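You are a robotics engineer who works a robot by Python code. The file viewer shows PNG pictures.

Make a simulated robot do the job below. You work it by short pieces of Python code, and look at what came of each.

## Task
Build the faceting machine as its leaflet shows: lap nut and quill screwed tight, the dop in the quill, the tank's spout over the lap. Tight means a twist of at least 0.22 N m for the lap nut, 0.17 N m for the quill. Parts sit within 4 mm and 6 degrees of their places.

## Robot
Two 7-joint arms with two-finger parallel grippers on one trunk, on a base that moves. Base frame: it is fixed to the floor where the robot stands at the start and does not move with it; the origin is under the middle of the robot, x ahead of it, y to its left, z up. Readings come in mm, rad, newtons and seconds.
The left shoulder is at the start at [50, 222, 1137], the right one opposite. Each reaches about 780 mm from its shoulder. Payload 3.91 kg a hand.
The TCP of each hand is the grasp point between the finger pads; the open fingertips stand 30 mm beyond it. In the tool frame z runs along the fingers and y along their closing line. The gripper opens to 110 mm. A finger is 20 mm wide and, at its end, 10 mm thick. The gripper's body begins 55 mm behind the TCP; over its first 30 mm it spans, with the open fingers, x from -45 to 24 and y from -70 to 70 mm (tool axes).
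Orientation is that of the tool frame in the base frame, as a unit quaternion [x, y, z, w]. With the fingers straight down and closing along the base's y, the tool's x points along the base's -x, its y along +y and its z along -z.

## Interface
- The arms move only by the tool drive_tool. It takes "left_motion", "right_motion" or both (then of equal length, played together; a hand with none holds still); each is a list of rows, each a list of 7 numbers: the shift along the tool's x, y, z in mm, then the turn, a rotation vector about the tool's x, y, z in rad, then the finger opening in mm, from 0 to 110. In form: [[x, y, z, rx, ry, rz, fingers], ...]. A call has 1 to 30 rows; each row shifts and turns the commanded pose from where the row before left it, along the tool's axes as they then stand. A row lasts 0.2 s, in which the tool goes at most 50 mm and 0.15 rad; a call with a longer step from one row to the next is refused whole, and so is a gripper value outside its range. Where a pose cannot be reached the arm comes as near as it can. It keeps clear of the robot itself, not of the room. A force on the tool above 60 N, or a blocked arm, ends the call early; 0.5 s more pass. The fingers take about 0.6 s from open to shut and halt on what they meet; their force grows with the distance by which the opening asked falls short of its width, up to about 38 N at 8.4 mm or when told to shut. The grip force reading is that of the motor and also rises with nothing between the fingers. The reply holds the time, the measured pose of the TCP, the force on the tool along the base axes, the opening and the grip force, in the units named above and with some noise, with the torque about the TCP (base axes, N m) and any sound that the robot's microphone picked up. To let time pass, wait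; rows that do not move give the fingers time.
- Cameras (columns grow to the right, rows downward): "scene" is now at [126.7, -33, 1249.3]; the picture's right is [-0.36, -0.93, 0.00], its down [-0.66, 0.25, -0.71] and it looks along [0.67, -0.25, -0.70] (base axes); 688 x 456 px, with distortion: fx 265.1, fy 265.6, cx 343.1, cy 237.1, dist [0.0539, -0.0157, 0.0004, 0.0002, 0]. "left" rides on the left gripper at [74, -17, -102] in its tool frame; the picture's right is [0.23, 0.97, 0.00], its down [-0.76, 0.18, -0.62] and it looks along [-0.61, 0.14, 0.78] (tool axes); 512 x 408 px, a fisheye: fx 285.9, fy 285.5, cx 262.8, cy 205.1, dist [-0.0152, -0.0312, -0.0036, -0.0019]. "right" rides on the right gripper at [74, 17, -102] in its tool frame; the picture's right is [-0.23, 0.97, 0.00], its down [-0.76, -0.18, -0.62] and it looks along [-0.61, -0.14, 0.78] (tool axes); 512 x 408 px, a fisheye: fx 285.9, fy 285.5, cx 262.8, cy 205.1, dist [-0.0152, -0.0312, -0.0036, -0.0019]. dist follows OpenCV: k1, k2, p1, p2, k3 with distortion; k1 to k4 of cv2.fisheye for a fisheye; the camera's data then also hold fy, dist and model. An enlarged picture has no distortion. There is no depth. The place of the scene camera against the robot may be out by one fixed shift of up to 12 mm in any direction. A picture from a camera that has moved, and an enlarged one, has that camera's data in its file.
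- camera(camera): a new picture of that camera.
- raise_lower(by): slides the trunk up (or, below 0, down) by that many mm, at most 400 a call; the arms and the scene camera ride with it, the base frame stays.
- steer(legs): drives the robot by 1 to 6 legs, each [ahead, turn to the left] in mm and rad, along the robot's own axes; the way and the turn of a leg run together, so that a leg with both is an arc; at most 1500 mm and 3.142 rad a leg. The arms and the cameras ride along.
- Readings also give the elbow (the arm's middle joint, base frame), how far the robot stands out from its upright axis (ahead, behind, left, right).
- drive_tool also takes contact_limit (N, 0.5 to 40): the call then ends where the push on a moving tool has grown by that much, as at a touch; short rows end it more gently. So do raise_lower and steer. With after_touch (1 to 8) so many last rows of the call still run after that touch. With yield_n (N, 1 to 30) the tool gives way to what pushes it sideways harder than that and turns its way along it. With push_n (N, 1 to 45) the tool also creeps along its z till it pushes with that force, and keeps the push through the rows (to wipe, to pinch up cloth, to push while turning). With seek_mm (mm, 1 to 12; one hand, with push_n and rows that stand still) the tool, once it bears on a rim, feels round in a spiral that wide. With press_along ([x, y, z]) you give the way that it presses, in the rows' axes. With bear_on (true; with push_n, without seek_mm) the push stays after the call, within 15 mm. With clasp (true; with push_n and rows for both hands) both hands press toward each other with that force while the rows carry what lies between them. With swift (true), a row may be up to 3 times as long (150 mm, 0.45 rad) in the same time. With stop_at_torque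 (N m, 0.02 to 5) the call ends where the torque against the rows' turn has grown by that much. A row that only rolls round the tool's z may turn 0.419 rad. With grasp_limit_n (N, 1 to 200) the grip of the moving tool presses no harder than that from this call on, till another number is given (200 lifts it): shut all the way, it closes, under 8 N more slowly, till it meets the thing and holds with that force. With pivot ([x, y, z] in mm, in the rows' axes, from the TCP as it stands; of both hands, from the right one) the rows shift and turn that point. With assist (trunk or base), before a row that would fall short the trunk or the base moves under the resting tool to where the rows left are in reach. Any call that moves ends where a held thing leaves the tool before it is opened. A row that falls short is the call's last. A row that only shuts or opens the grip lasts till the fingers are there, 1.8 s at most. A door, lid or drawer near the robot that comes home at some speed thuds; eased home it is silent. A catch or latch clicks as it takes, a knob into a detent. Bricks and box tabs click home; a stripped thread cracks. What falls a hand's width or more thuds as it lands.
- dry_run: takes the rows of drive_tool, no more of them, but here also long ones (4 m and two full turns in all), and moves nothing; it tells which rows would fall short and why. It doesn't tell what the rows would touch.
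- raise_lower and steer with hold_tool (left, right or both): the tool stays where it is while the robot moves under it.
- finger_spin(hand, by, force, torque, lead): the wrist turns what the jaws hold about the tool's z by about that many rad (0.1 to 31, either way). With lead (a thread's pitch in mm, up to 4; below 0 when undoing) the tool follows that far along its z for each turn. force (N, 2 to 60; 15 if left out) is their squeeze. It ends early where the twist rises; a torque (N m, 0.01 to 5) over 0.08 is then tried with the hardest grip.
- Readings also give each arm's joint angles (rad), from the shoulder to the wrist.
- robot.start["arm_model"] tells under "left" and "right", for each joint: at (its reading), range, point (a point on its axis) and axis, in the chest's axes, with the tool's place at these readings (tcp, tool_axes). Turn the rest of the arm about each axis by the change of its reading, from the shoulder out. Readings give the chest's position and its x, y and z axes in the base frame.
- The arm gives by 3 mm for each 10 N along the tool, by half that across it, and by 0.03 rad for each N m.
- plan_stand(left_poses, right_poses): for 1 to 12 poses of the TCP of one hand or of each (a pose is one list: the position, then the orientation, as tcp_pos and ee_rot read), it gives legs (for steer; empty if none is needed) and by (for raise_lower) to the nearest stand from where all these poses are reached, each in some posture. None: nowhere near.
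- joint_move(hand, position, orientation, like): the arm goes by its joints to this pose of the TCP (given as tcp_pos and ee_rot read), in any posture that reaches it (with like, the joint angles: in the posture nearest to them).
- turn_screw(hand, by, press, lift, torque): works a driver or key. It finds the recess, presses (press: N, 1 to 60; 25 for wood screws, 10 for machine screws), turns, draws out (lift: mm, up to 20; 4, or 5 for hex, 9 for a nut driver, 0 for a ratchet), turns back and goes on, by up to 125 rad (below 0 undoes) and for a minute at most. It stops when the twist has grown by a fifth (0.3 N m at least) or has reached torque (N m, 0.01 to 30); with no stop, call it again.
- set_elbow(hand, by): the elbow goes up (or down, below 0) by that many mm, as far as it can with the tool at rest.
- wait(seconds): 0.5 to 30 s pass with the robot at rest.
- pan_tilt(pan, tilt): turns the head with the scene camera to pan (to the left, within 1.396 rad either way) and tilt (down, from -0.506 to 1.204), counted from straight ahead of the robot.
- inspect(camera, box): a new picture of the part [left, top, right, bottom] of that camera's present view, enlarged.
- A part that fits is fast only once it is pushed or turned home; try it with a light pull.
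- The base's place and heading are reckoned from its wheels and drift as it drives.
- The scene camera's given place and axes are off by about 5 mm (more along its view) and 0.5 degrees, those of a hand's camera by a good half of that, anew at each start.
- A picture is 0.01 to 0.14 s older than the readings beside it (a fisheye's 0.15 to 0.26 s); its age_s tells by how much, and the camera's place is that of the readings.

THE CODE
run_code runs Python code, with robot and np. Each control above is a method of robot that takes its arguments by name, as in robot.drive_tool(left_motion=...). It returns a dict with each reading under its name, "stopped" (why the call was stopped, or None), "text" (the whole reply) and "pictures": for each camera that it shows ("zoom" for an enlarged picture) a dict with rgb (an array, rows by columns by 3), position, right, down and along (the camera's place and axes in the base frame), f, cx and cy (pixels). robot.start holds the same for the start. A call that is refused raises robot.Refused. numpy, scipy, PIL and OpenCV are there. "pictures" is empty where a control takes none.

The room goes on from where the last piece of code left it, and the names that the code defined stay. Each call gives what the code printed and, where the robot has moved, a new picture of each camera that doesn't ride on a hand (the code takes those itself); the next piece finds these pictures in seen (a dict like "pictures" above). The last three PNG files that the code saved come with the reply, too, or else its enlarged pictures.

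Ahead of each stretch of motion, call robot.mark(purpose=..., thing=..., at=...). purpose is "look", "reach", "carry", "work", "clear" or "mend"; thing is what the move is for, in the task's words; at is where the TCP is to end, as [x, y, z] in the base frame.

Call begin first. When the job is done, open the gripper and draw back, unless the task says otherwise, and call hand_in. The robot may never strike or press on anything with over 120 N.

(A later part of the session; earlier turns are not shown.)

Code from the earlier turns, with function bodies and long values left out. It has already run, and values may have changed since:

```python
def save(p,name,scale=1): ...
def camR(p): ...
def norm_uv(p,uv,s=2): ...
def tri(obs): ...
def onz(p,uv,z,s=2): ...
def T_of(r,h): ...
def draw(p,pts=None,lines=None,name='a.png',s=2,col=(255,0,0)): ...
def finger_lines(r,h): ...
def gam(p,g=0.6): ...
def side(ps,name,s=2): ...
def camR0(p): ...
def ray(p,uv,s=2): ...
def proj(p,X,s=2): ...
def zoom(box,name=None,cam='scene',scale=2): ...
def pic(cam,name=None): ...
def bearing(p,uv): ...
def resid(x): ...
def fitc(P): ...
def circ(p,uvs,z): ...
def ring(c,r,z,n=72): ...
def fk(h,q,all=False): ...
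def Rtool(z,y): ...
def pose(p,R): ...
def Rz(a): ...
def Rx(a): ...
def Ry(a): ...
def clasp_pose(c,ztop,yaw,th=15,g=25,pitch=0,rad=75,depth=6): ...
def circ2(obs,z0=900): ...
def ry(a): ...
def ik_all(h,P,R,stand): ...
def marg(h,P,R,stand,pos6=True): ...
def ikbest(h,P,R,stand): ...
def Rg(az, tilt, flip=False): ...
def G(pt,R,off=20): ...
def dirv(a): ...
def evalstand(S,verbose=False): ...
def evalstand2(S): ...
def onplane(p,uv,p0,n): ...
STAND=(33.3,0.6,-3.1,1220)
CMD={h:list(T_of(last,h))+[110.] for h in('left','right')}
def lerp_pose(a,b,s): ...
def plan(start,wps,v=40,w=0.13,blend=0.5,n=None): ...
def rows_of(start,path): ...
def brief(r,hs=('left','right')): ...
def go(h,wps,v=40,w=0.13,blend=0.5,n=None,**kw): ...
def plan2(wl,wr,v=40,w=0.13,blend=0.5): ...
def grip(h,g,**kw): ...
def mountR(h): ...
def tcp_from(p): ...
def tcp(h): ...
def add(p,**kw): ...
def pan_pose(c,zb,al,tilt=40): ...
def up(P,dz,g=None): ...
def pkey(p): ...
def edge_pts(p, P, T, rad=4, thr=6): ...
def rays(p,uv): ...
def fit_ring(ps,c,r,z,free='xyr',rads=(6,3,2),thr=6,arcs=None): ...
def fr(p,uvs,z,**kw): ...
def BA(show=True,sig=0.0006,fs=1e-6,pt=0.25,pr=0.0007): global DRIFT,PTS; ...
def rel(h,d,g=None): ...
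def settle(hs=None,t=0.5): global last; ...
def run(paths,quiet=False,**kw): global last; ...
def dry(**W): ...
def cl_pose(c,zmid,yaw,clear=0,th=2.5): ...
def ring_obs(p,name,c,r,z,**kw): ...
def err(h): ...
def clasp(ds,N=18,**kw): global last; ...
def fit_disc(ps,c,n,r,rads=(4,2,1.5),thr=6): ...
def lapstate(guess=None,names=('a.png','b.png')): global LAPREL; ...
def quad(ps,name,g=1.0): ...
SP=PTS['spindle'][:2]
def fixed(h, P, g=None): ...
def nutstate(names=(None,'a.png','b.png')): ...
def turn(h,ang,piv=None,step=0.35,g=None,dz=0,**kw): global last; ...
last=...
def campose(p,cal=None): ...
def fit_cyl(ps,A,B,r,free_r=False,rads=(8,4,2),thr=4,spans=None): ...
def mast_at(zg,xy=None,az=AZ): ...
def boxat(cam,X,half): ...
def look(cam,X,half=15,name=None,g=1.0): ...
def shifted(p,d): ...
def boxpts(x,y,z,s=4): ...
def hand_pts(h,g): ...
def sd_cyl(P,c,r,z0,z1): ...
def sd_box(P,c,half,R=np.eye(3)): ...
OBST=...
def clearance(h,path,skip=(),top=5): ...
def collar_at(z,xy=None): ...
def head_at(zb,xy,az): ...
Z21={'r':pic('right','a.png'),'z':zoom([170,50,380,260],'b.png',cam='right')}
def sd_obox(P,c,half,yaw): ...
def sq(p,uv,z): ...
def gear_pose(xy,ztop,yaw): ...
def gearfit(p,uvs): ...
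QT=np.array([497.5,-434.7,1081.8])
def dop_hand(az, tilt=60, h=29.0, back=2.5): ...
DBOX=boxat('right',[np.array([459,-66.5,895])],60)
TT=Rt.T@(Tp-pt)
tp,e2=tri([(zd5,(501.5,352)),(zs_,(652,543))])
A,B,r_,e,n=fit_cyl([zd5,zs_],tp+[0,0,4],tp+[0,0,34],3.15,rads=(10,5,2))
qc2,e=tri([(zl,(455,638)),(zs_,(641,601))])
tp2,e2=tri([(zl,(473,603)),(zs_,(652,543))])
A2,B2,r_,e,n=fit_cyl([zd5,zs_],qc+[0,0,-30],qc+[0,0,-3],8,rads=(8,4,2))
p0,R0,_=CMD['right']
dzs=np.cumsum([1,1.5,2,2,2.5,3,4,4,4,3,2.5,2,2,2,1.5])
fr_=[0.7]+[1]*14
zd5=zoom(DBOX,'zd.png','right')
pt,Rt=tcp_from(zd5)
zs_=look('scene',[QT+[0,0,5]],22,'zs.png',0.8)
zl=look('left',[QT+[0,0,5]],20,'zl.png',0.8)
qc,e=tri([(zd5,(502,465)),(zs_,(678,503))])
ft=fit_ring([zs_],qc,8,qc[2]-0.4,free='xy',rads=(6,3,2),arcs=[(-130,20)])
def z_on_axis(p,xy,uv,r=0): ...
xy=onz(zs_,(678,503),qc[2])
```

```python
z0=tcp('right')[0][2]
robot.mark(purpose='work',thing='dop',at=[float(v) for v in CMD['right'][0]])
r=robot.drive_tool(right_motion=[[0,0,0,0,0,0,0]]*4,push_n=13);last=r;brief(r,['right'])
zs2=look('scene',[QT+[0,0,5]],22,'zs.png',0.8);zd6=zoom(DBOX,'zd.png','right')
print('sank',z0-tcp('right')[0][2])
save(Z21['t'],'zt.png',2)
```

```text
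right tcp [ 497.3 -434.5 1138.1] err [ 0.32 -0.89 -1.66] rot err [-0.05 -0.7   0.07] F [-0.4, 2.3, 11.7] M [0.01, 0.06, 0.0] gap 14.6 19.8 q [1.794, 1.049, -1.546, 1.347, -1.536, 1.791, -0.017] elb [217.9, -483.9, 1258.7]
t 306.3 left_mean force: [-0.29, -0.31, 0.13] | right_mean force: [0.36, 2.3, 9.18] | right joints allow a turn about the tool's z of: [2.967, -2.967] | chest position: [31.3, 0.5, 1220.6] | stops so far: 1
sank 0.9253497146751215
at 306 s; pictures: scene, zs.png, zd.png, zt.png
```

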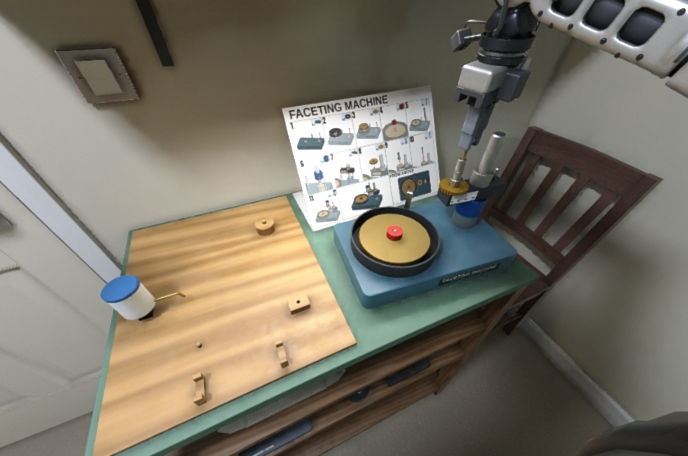

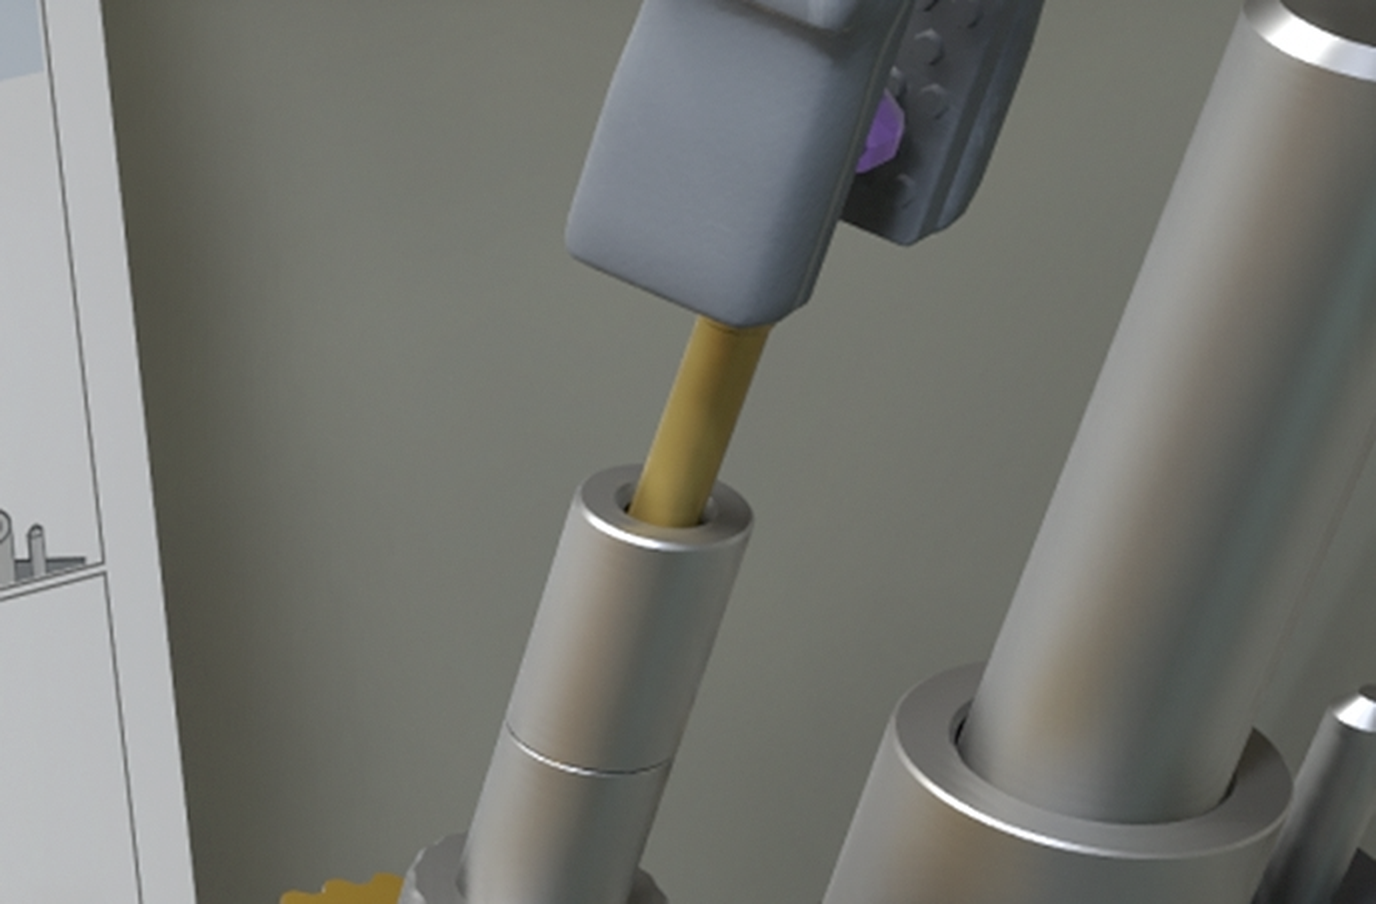

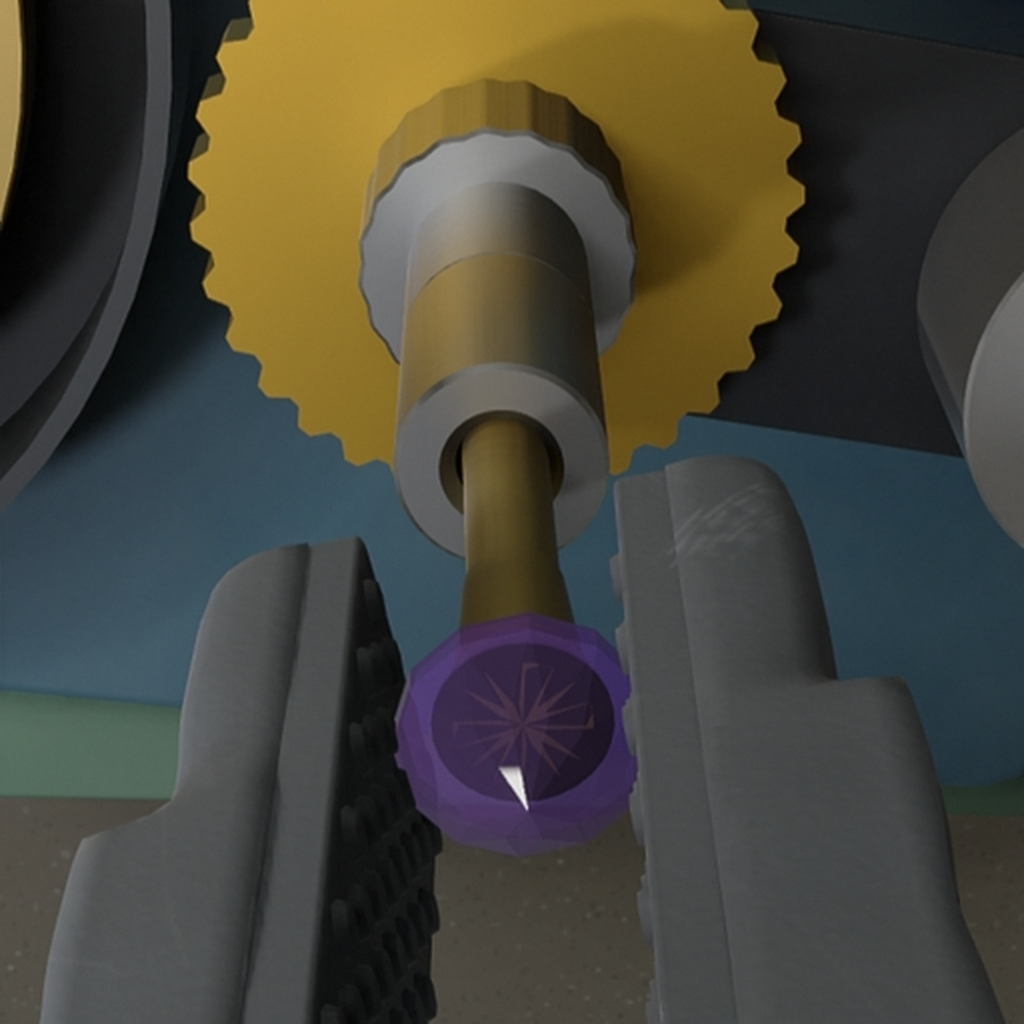

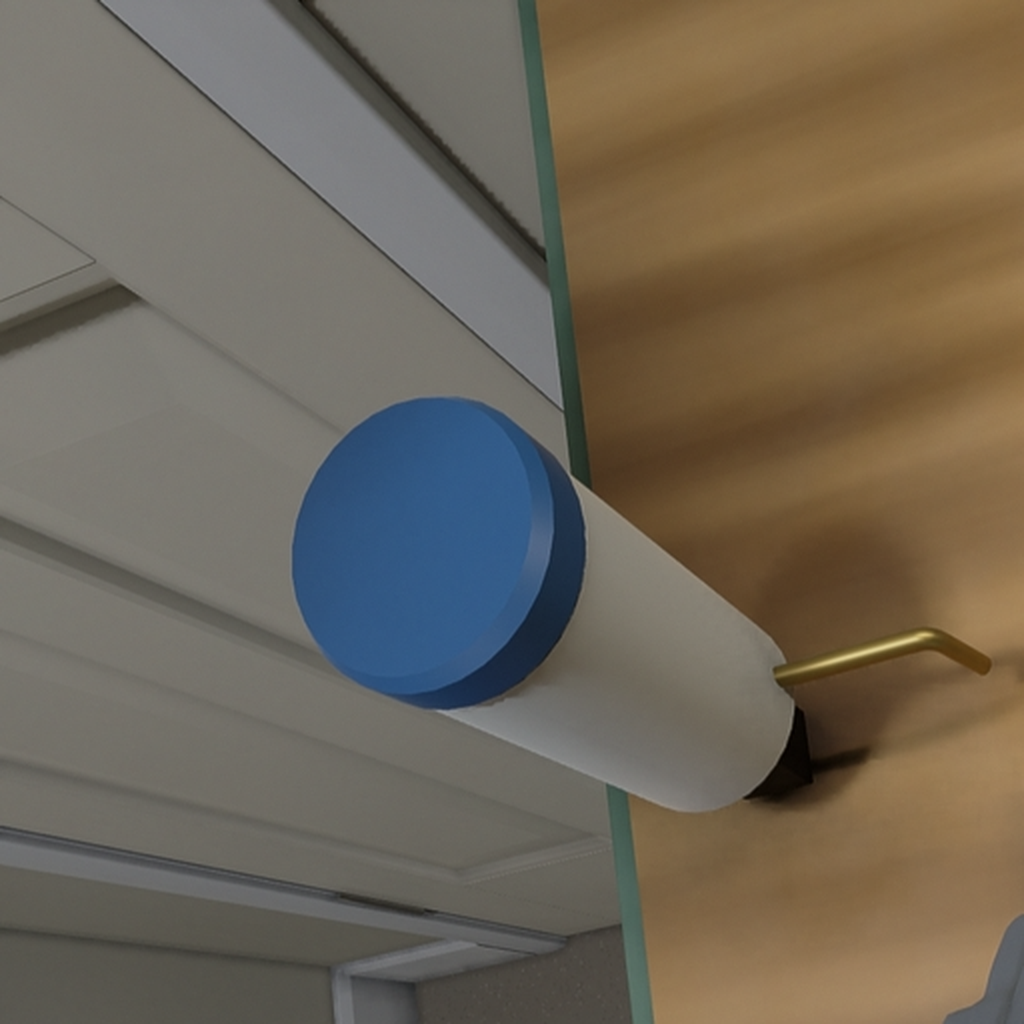

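```python
OBST['dop']=lambda P:np.minimum(sd_cyl(P,QT,9,1116,1133),sd_cyl(P,QT,5,1080,1118))
TC=np.array([562,206.5]);PO=np.array([571.8,-388.4])
for tilt in (35,45,55,60,65,75):
  for az in range(225,281,10):
    P1=G([*TC,928],Rg(az,tilt),14);P2=G([*PO,1025],Rg(az-140,tilt),14)
    b=[ikbest('right',*P,STAND) for P in (P1,up(P1,60)[:2],up(P2,35)[:2],P2)]
    if all(x is not None for x in b):
        print(tilt,az,[(round(float(x[1]),2),round(float(x[0][6]),1)) for x in b],clearance('right',[(*P1,76)],skip=('tank',),top=1),clearance('right',[(*P2,66)],top=2))
zt1=look('scene',[np.array([562,185,900.])],55,'zt.png')
zp1=look('scene',[np.array([*PO,945.])],20,'zp.png',0.7)
zp2=look('right',[np.array([*PO,955.])],34,'zp2.png',0.7)
```

```text
35 225 [(0.08, 0.4), (0.11, 0.5), (0.36, 2.1), (0.4, 2.2)] [('spout', (28.6, 'tip'))] [('gear', (15.6, 'tip')), ('head', (17.5, 'tip'))]
35 235 [(0.1, 0.1), (0.13, 0.2), (0.41, 2.1), (0.44, 2.1)] [('spout', (32.2, 'tip'))] [('gear', (12.7, 'tip')), ('head', (14.5, 'tip'))]
35 245 [(0.09, -0.2), (0.13, -0.1), (0.46, 2.0), (0.48, 2.0)] [('spout', (35.8, 'tip'))] [('gear', (12.8, 'tip')), ('head', (16.3, 'tip'))]
35 255 [(0.04, -0.6), (0.1, -0.4), (0.51, 1.8), (0.52, 1.9)] [('spout', (39.5, 'tip'))] [('gear', (12.8, 'finger')), ('head', (17.6, 'tip'))]
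45 225 [(0.19, 0.6), (0.21, 0.7), (0.32, 2.2), (0.34, 2.2)] [('spout', (30.7, 'tip'))] [('gear', (14.8, 'tip')), ('head', (17.3, 'tip'))]
45 235 [(0.21, 0.3), (0.24, 0.4), (0.36, 2.1), (0.38, 2.2)] [('spout', (34.2, 'tip'))] [('gear', (12.2, 'tip')), ('head', (15.0, 'tip'))]
45 245 [(0.21, -0.1), (0.25, -0.0), (0.42, 2.1), (0.42, 2.1)] [('spout', (37.6, 'tip'))] [('gear', (12.6, 'tip')), ('head', (16.3, 'tip'))]
45 255 [(0.18, -0.6), (0.22, -0.4), (0.46, 2.0), (0.47, 2.0)] [('spout', (41.1, 'tip'))] [('gear', (12.6, 'finger')), ('head', (17.6, 'tip'))]
45 265 [(0.08, -1.0), (0.16, -0.8), (0.51, 1.8), (0.54, 1.9)] [('spout', (44.6, 'tip'))] [('gear', (8.2, 'finger')), ('head', (14.3, 'finger'))]
55 225 [(0.24, 1.1), (0.28, 0.8), (0.24, 2.2), (0.28, 2.3)] [('spout', (32.3, 'tip'))] [('gear', (14.4, 'tip')), ('head', (18.2, 'tip'))]
55 235 [(0.29, 0.4), (0.32, 0.5), (0.29, 2.2), (0.32, 2.3)] [('spout', (35.5, 'tip'))] [('gear', (12.0, 'tip')), ('head', (15.6, 'tip'))]
55 245 [(0.29, -0.1), (0.33, 0.0), (0.34, 2.2), (0.37, 2.2)] [('spout', (38.6, 'tip'))] [('gear', (12.6, 'tip')), ('head', (16.3, 'tip'))]
55 255 [(0.26, -0.7), (0.31, -0.5), (0.41, 2.1), (0.41, 2.1)] [('spout', (41.9, 'tip'))] [('gear', (12.4, 'finger')), ('head', (17.6, 'tip'))]
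55 265 [(0.16, -1.2), (0.24, -1.0), (0.45, 1.9), (0.44, 2.0)] [('spout', (45.2, 'tip'))] [('gear', (8.0, 'finger')), ('head', (12.7, 'finger'))]
60 225 [(0.02, 1.1), (0.18, 1.2), (0.22, 1.2), (0.25, 2.3)] [('spout', (32.6, 'tip'))] [('gear', (14.4, 'tip')), ('head', (19.0, 'tip'))]
60 235 [(0.31, 0.6), (0.35, 0.6), (0.28, 1.0), (0.29, 2.3)] [('spout', (35.8, 'tip'))] [('gear', (11.9, 'tip')), ('head', (15.8, 'tip'))]
60 245 [(0.32, -0.2), (0.36, 0.1), (0.33, 0.9), (0.34, 1.0)] [('spout', (38.8, 'tip'))] [('gear', (12.6, 'tip')), ('head', (16.3, 'tip'))]
60 255 [(0.28, -0.9), (0.34, -0.6), (0.37, 0.8), (0.41, 0.9)] [('spout', (41.9, 'tip'))] [('gear', (12.3, 'finger')), ('head', (17.6, 'tip'))]
60 265 [(0.18, -1.3), (0.27, -1.1), (0.43, 0.7), (0.44, 0.7)] [('spout', (41.1, 'motor'))] [('gear', (7.9, 'finger')), ('head', (11.9, 'finger'))]
65 225 [(-0.12, 0.2), (-0.02, 1.0), (0.23, 1.2), (0.26, 1.3)] [('spout', (32.6, 'tip'))] [('gear', (14.6, 'tip')), ('head', (19.5, 'tip'))]
65 235 [(0.3, 0.2), (0.31, 0.4), (0.3, 1.1), (0.31, 1.2)] [('spout', (35.7, 'tip'))] [('gear', (12.1, 'tip')), ('head', (15.9, 'tip'))]
65 245 [(0.34, -0.3), (0.38, 0.0), (0.36, 1.0), (0.37, 1.0)] [('spout', (38.7, 'motor'))] [('gear', (12.7, 'tip')), ('head', (16.3, 'tip'))]
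65 255 [(0.3, -1.1), (0.36, -0.8), (0.41, 0.8), (0.45, 0.9)] [('spout', (34.6, 'motor'))] [('gear', (12.2, 'finger')), ('head', (17.6, 'tip'))]
65 265 [(0.19, -1.5), (0.29, -1.3), (0.47, 0.7), (0.48, 0.8)] [('spout', (33.5, 'motor'))] [('gear', (7.8, 'finger')), ('head', (11.2, 'finger'))]
75 225 [(0.17, 1.9), (-0.05, 2.3), (0.25, 1.3), (0.28, 1.4)] [('spout', (31.2, 'finger'))] [('gear', (15.7, 'tip')), ('head', (19.8, 'tip'))]
75 235 [(0.34, 2.0), (0.27, -0.1), (0.32, 1.2), (0.34, 1.3)] [('spout', (30.2, 'body'))] [('gear', (12.9, 'tip')), ('head', (15.8, 'tip'))]
75 245 [(0.35, -1.8), (0.41, 0.0), (0.39, 1.0), (0.42, 1.2)] [('spout', (26.7, 'motor'))] [('gear', (12.9, 'tip')), ('head', (16.3, 'tip'))]
75 255 [(0.3, -1.7), (0.38, -1.4), (0.47, 1.0), (0.51, 1.1)] [('spout', (20.8, 'motor'))] [('gear', (12.2, 'finger')), ('head', (17.4, 'finger'))]
75 265 [(0.15, -1.7), (0.3, -1.6), (0.56, 0.9), (0.57, 1.0)] [('spout', (19.3, 'motor'))] [('gear', (7.8, 'finger')), ('head', (10.0, 'finger'))]
at 306 s; pictures: zt.png, zp.png, zp2.png
```

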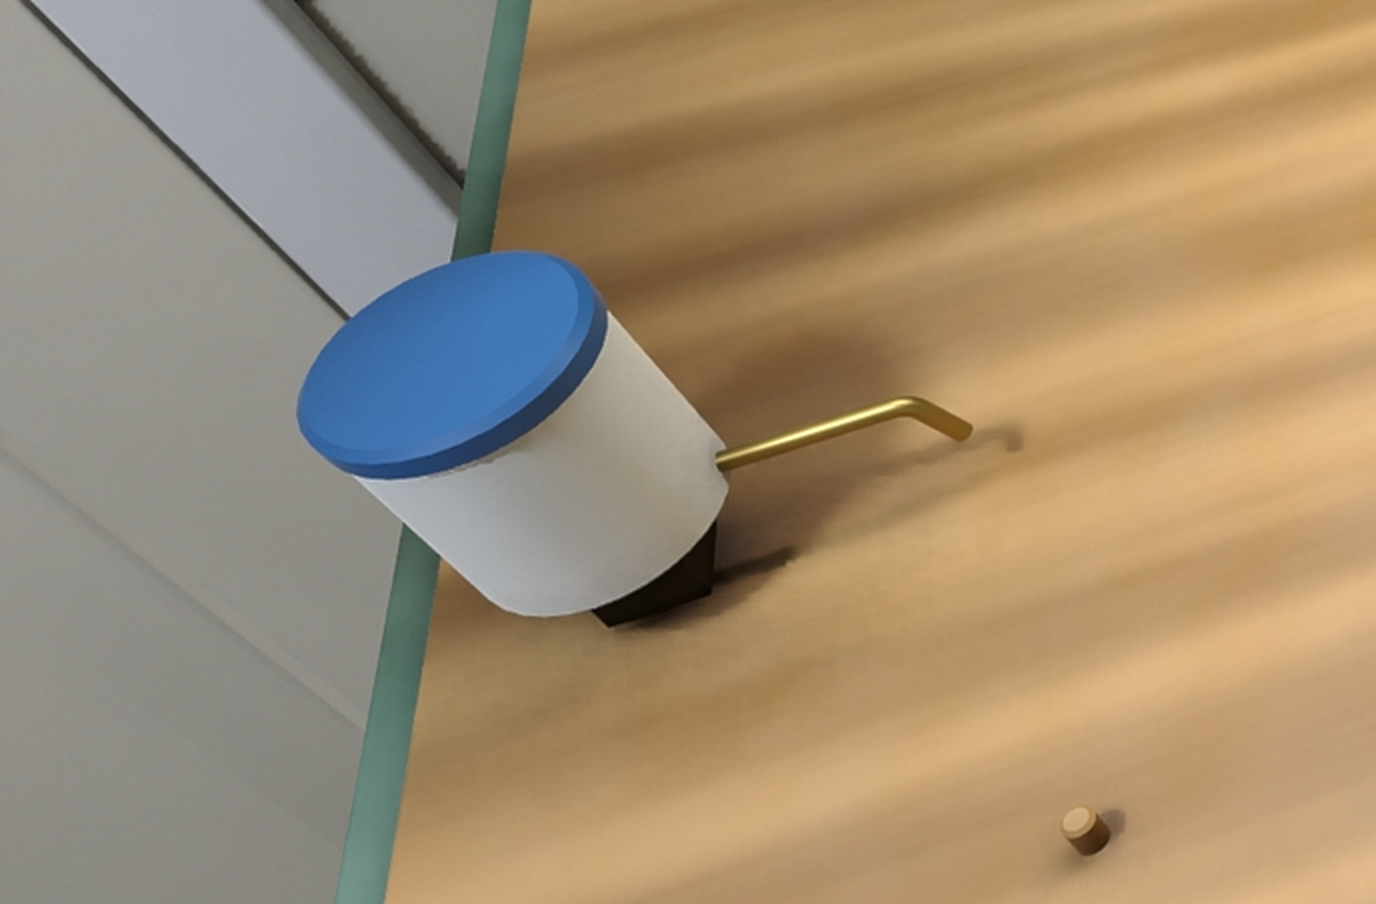

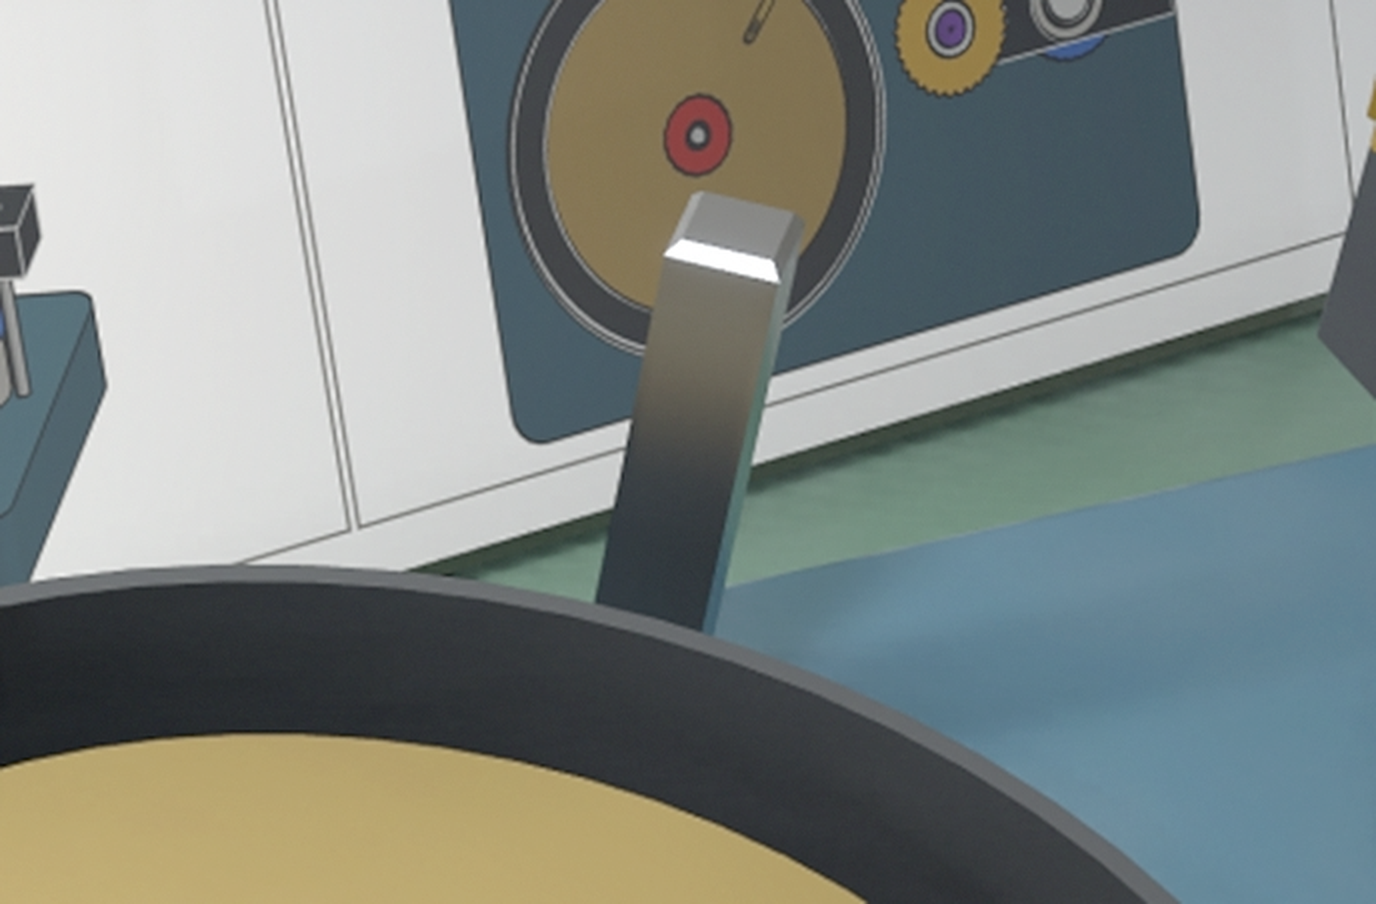

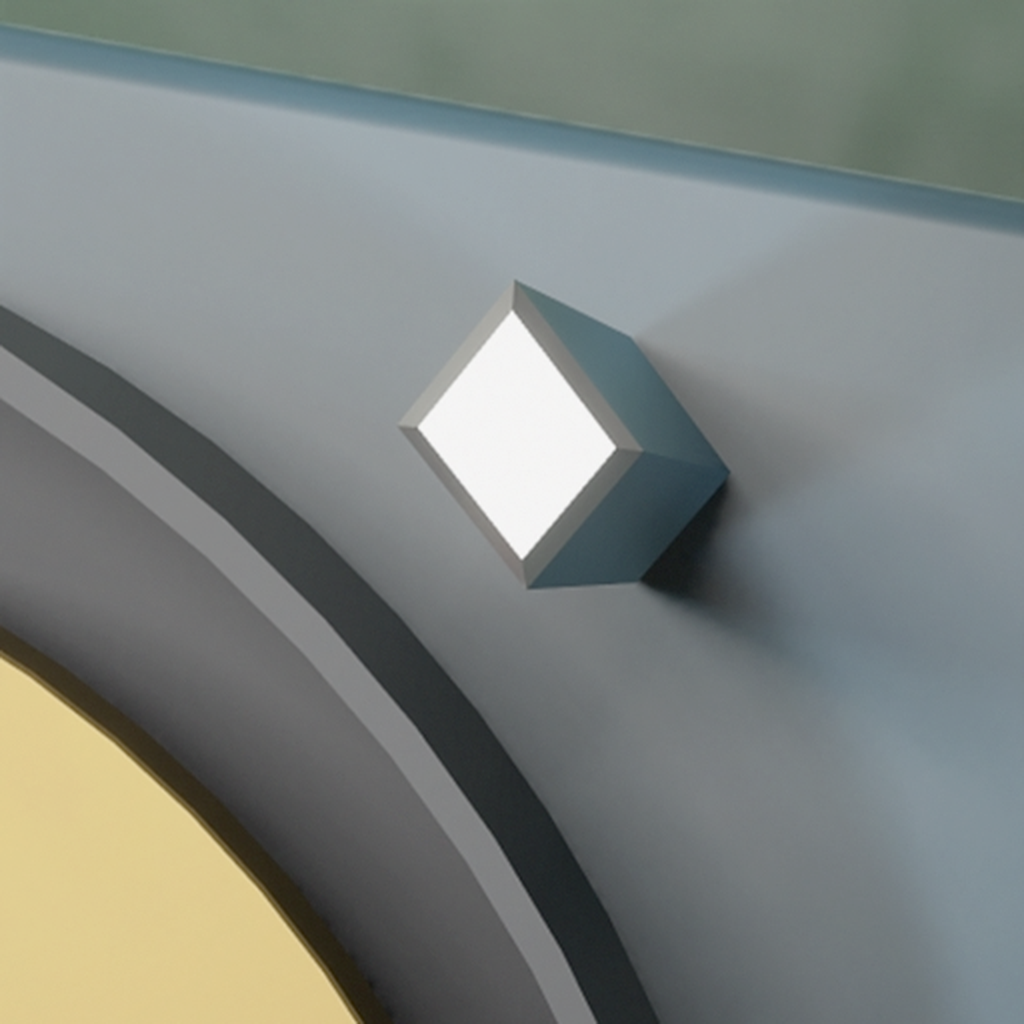

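```python
print({k:v for k,v in zp2.items() if k!='rgb'})
def poly(p,uv,z):
    C=np.array([onz(p,u,z) for u in uv]);d=np.diff(np.r_[C,C[:1]],axis=0)
    return C.mean(0),np.linalg.norm(d,axis=1),np.degrees(np.arctan2(d[:,1],d[:,0]))%180
print('hand top',poly(zp2,[(513,310),(616,447),(521,561),(417,428)],975))
print('hand outer',poly(zp2,[(516,280),(644,451),(527,589),(398,427)],973.8))
print('scene top',poly(zp1,[(683,239),(703,192),(794,211),(775,259)],975))
print('base',[onz(zp2,u,906) for u in ((633,337),(731,472),(641,582))])
draw(zp2,lines=[ring(SP,95,939,200),ring(SP,92,939,200),ring(SP,75,934,200)],name='a.png')
print('foot',[onz(zt1,u,859.5) for u in ((609,628),(712,595),(717,520))],[onz(Z21['t'],u,859.5) for u in ((745,799),(813,782),(804,712))])
zf=look('scene',[np.array([562,200,868.])],14,'zf.png',0.45)
zoom([395,168,435,202],'l1.png')
```

```text
{'position': array([ 570. , -429. , 1242.5]), 'right': array([ 0.03, -1.  ,  0.02]), 'down': array([-0.8 , -0.01,  0.61]), 'along': array([-0.6 , -0.04, -0.8 ]), 'f': 1484.4, 'cx': 582.9, 'cy': 1397.8, 'age_s': 0.211, 'cam': 'right'}
hand top (array([ 572.1 , -389.12,  975.  ]), array([9.53, 9.71, 9.6 , 9.71]), array([ 42.16, 132.52,  42.16, 132.12]))
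hand outer (array([ 572.08, -389.25,  973.8 ]), array([11.91, 11.95, 11.88, 12.04]), array([ 42.2 , 132.22,  42.64, 132.36]))
scene top (array([ 570.8 , -387.95,  975.  ]), array([9.18, 9.51, 9.28, 9.55]), array([133.18,  44.66, 133.45,  44.04]))
base [array([ 580.6, -389.6,  906. ]), array([ 571.72, -397.51,  906.  ]), array([ 563.68, -389.07,  906.  ])]
foot [array([552.97, 217.95, 859.5 ]), array([552.63, 196.41, 859.5 ]), array([574.47, 196.3 , 859.5 ])] [array([552.25, 217.13, 859.5 ]), array([552.16, 195.58, 859.5 ]), array([572.91, 195.3 , 859.5 ])]
at 306 s; pictures: a.png, zf.png, l1.png
```

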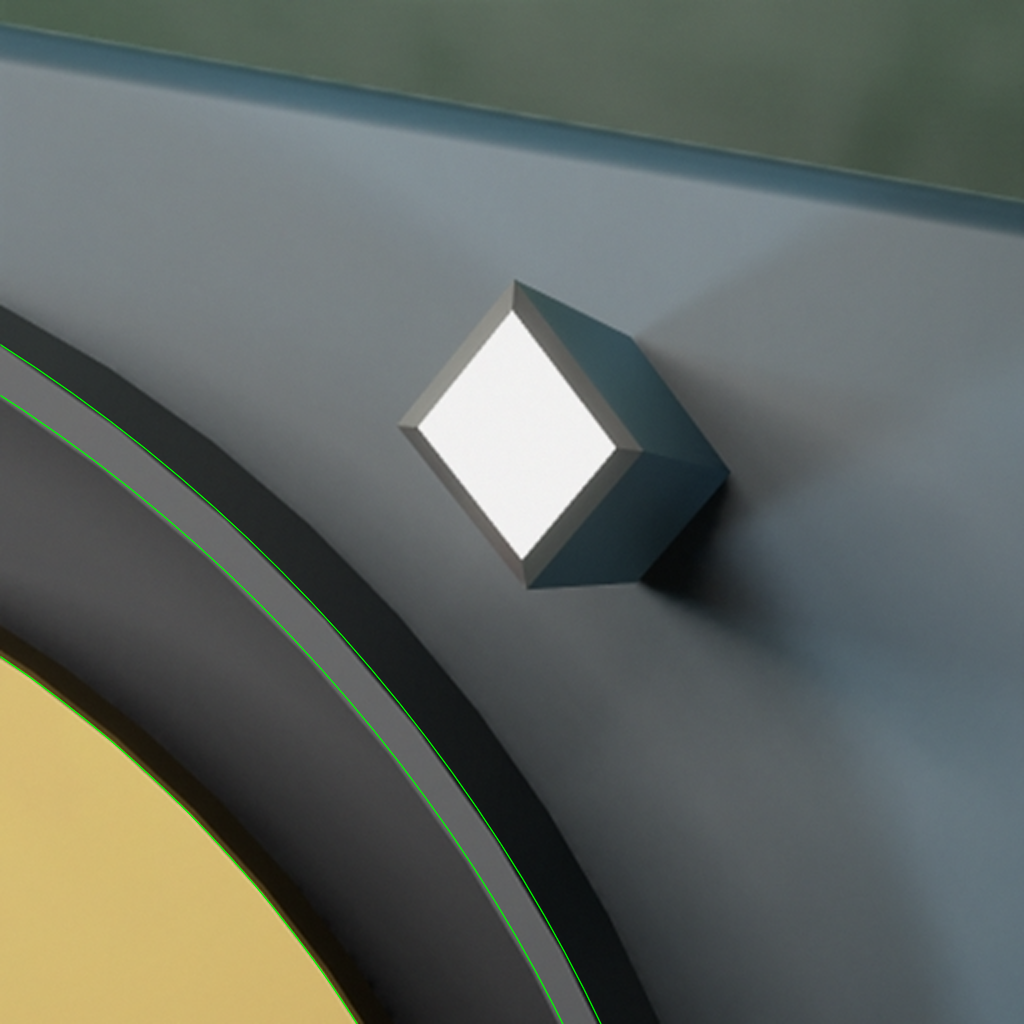

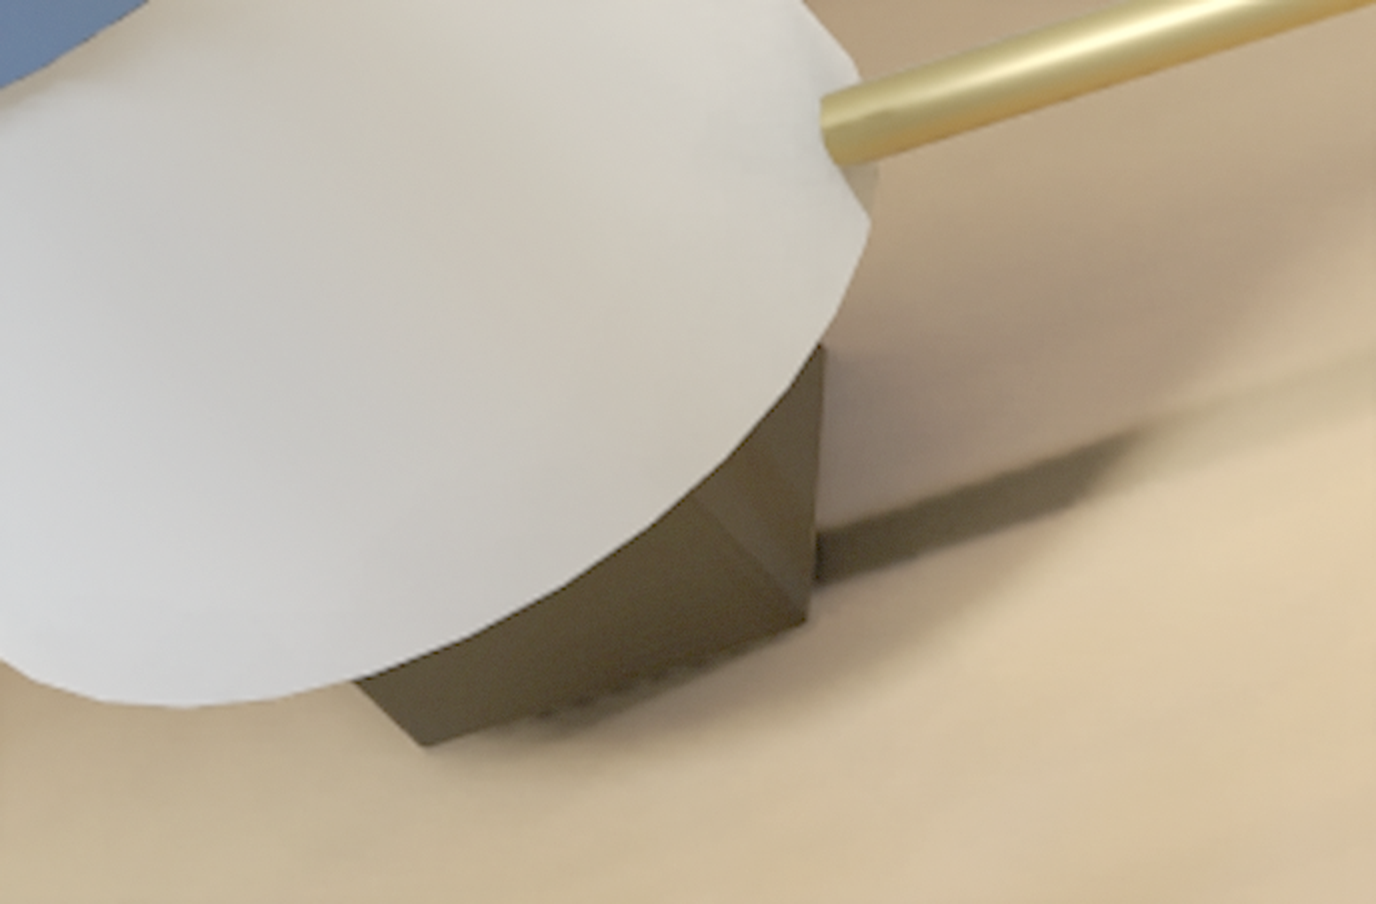

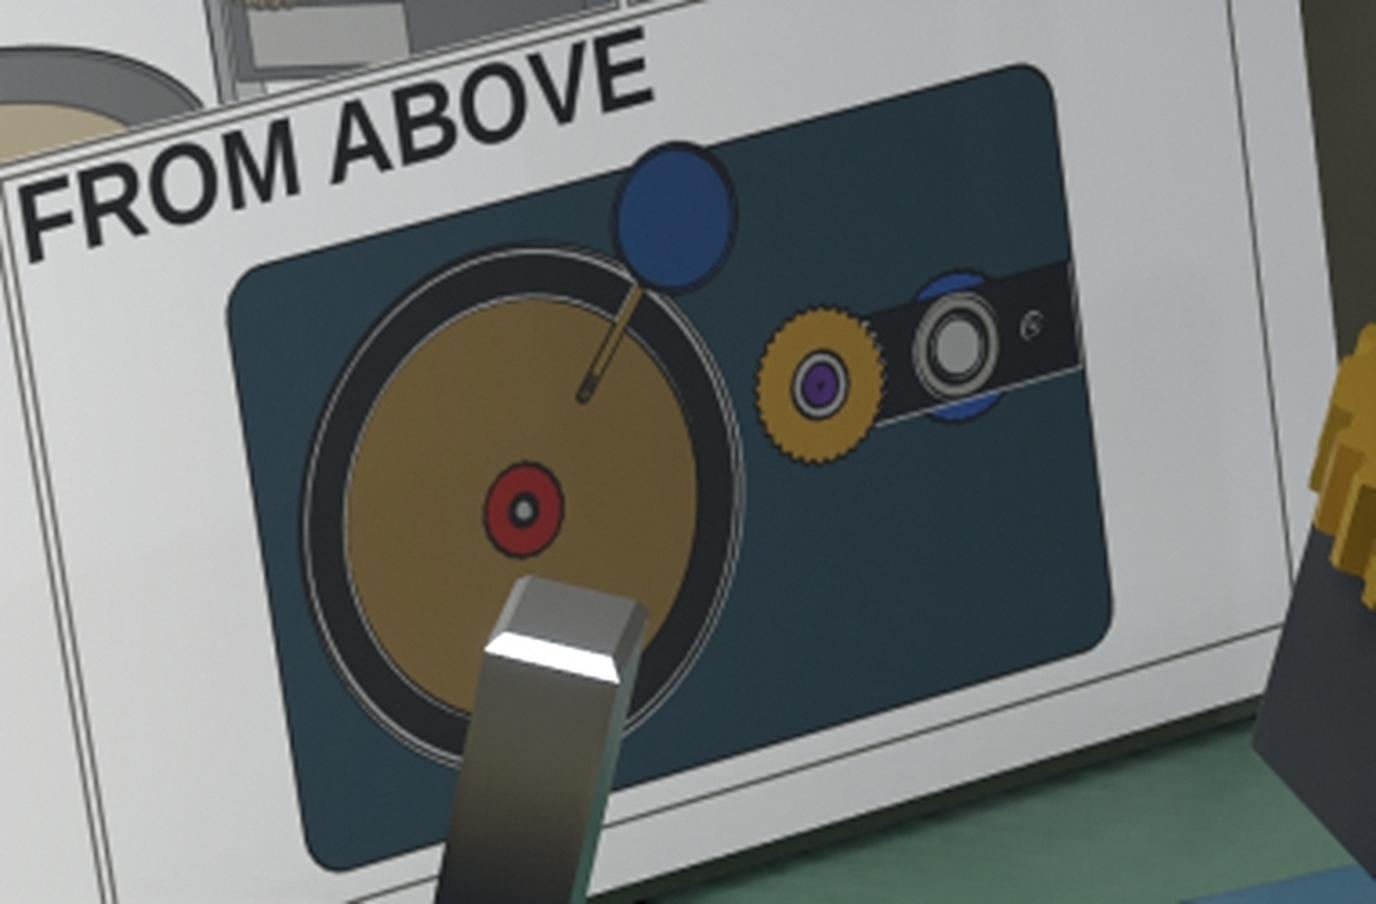

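```python
TC=np.array([562.8,206.6]);PO=np.array([572.0,-388.8])
TI=55;AZ=245;DY=-137.2
P1=G([*TC,926],Rg(AZ,TI),13);P2=G([*PO,926+123.5],Rg(AZ+DY,TI),13)
p0,R0,_=CMD['right']
pre=(P1[0]-48*P1[1][:,2],P1[1],82)
wa=[(p0+[0,0,42],R0,36),(p0+[2,55,50],Rg(198,3),45),(np.array([520,-120,1120.]),Rg(228,33),70),(pre[0]-35*P1[1][:,2]+[0,0,10],P1[1],82),pre]
def TP(x,y,z,az): return (*G([x,y,z],Rg(az,TI),13),0)
wb=[up(P1,35,0),TP(572,170,1010,235),TP(600,20,1050,200),TP(605,-150,1066,160),TP(585,-310,1068,120),TP(*PO,1060,AZ+DY),(*P2,0)]
pa=plan([p0,R0,30],wa,v=38,blend=0.6);pb=plan([*P1,0],wb,v=30,w=0.11,blend=0.8)
print(len(pa),clearance('right',pa));print([round(float(marg('right',p,R,STAND)),2) for p,R,g in pa])
print(len(pb),clearance('right',pb,skip=('tank','spout')));print([round(float(marg('right',p,R,STAND)),2) for p,R,g in pb])
print(dry(right=wa+[(*P1,82)]+wb+[up(P2,-32)]))
```

```text
20 [('dop', (5.2, 'tip')), ('tank', (16.2, 'tip')), ('mast', (22.3, 'tip')), ('quill', (41.6, 'tip')), ('spout', (47.4, 'tip'))]
[0.37, 0.36, 0.36, 0.42, 0.5, 0.59, 0.68, 0.74, 0.7, 0.67, 0.66, 0.67, 0.69, 0.73, 0.78, 0.77, 0.68, 0.59, 0.5, 0.46]
26 [('gear', (47.6, 'tip')), ('head', (52.5, 'tip')), ('post', (56.1, 'tip')), ('dop', (58.8, 'body')), ('board', (59.6, 'tip'))]
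[0.3, 0.33, 0.38, 0.44, 0.5, 0.45, 0.39, 0.37, 0.38, 0.4, 0.41, 0.43, 0.44, 0.46, 0.47, 0.5, 0.5, 0.51, 0.47, 0.45, 0.43, 0.4, 0.37, 0.36, 0.37, 0.37]
every row is in reach
at 306 s; pictures: scene
```

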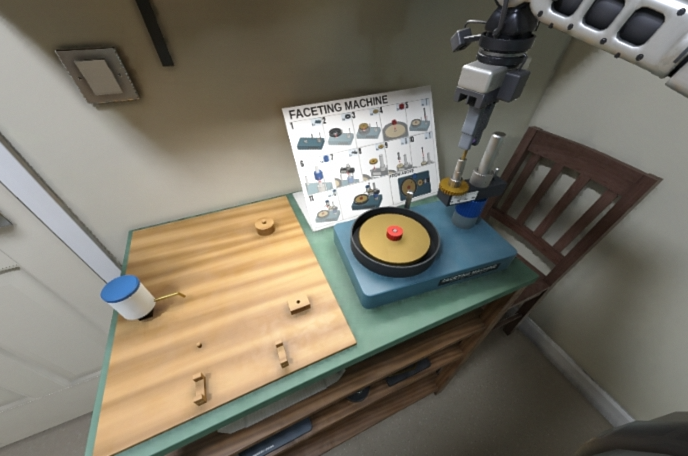

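```python
robot.mark(purpose='clear',thing='dop',at=[float(v) for v in wa[0][0]])
CMD['right'][0]=CMD['right'][0]+3.0*CMD['right'][1][:,2]
run({'right':[(p0,R0,34)]},quiet=True,grasp_limit_n=200)
pm=tcp('right')[0];print(pm-CMD['right'][0],last['right_tcp_pos'])
CMD['right'][0]=CMD['right'][0]+[0,0,(pm[2]+last['right_tcp_pos'][2])/2+0.3-CMD['right'][0][2]]
wa[0]=(p0+[0,0,46],R0,38);wa[1]=(p0+[2,55,54],Rg(198,3),45)
pa=plan(CMD['right'],wa,v=38,blend=0.5);print(clearance('right',pa))
robot.mark(purpose='reach',thing='tank',at=[float(v) for v in P1[0]])
run({'right':pa})
settle(['right'])
zt2=look('right',[np.r_[TC,905]],90,'zt.png')
zs_=look('scene',[np.array([555,175,915.])],60,'zs.png')
zm=look('scene',[np.array([490,-460,1040.])],55,'zm.png')
```

```text
[-0.3  -3.5  -5.33] [497.3, -436.1, 1134.2]
[('dop', (7.6, 'tip')), ('tank', (16.2, 'tip')), ('mast', (19.9, 'tip')), ('quill', (37.0, 'tip')), ('spout', (47.4, 'tip'))]
right tcp [544.3 157.8 960. ] err [ 2.62 -3.51 -0.99] rot err [-0.27 -0.3  -0.33] F [-0.5, 0.6, 0.1] M [-0.01, 0.0, 0.01] gap 81.7 0.0 q [1.203, 0.056, -1.573, 1.258, -1.998, 0.483, 0.093] elb [348.9, -239.5, 1116.0]
t 311.8 right joints allow a turn about the tool's z of: [3.665, -4.538] | chest position: [33.0, -0.6, 1221.2] | stops so far: 1
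right at [543.79 158.83 959.26] err [ 2.11 -2.48 -1.73] [-0.3  -0.27 -0.45] F [0.05, 0.11, 0.15] M [-0.02, -0.02, -0.02] gap 81.7
at 312 s; pictures: scene, zt.png, zs.png, zm.png
```

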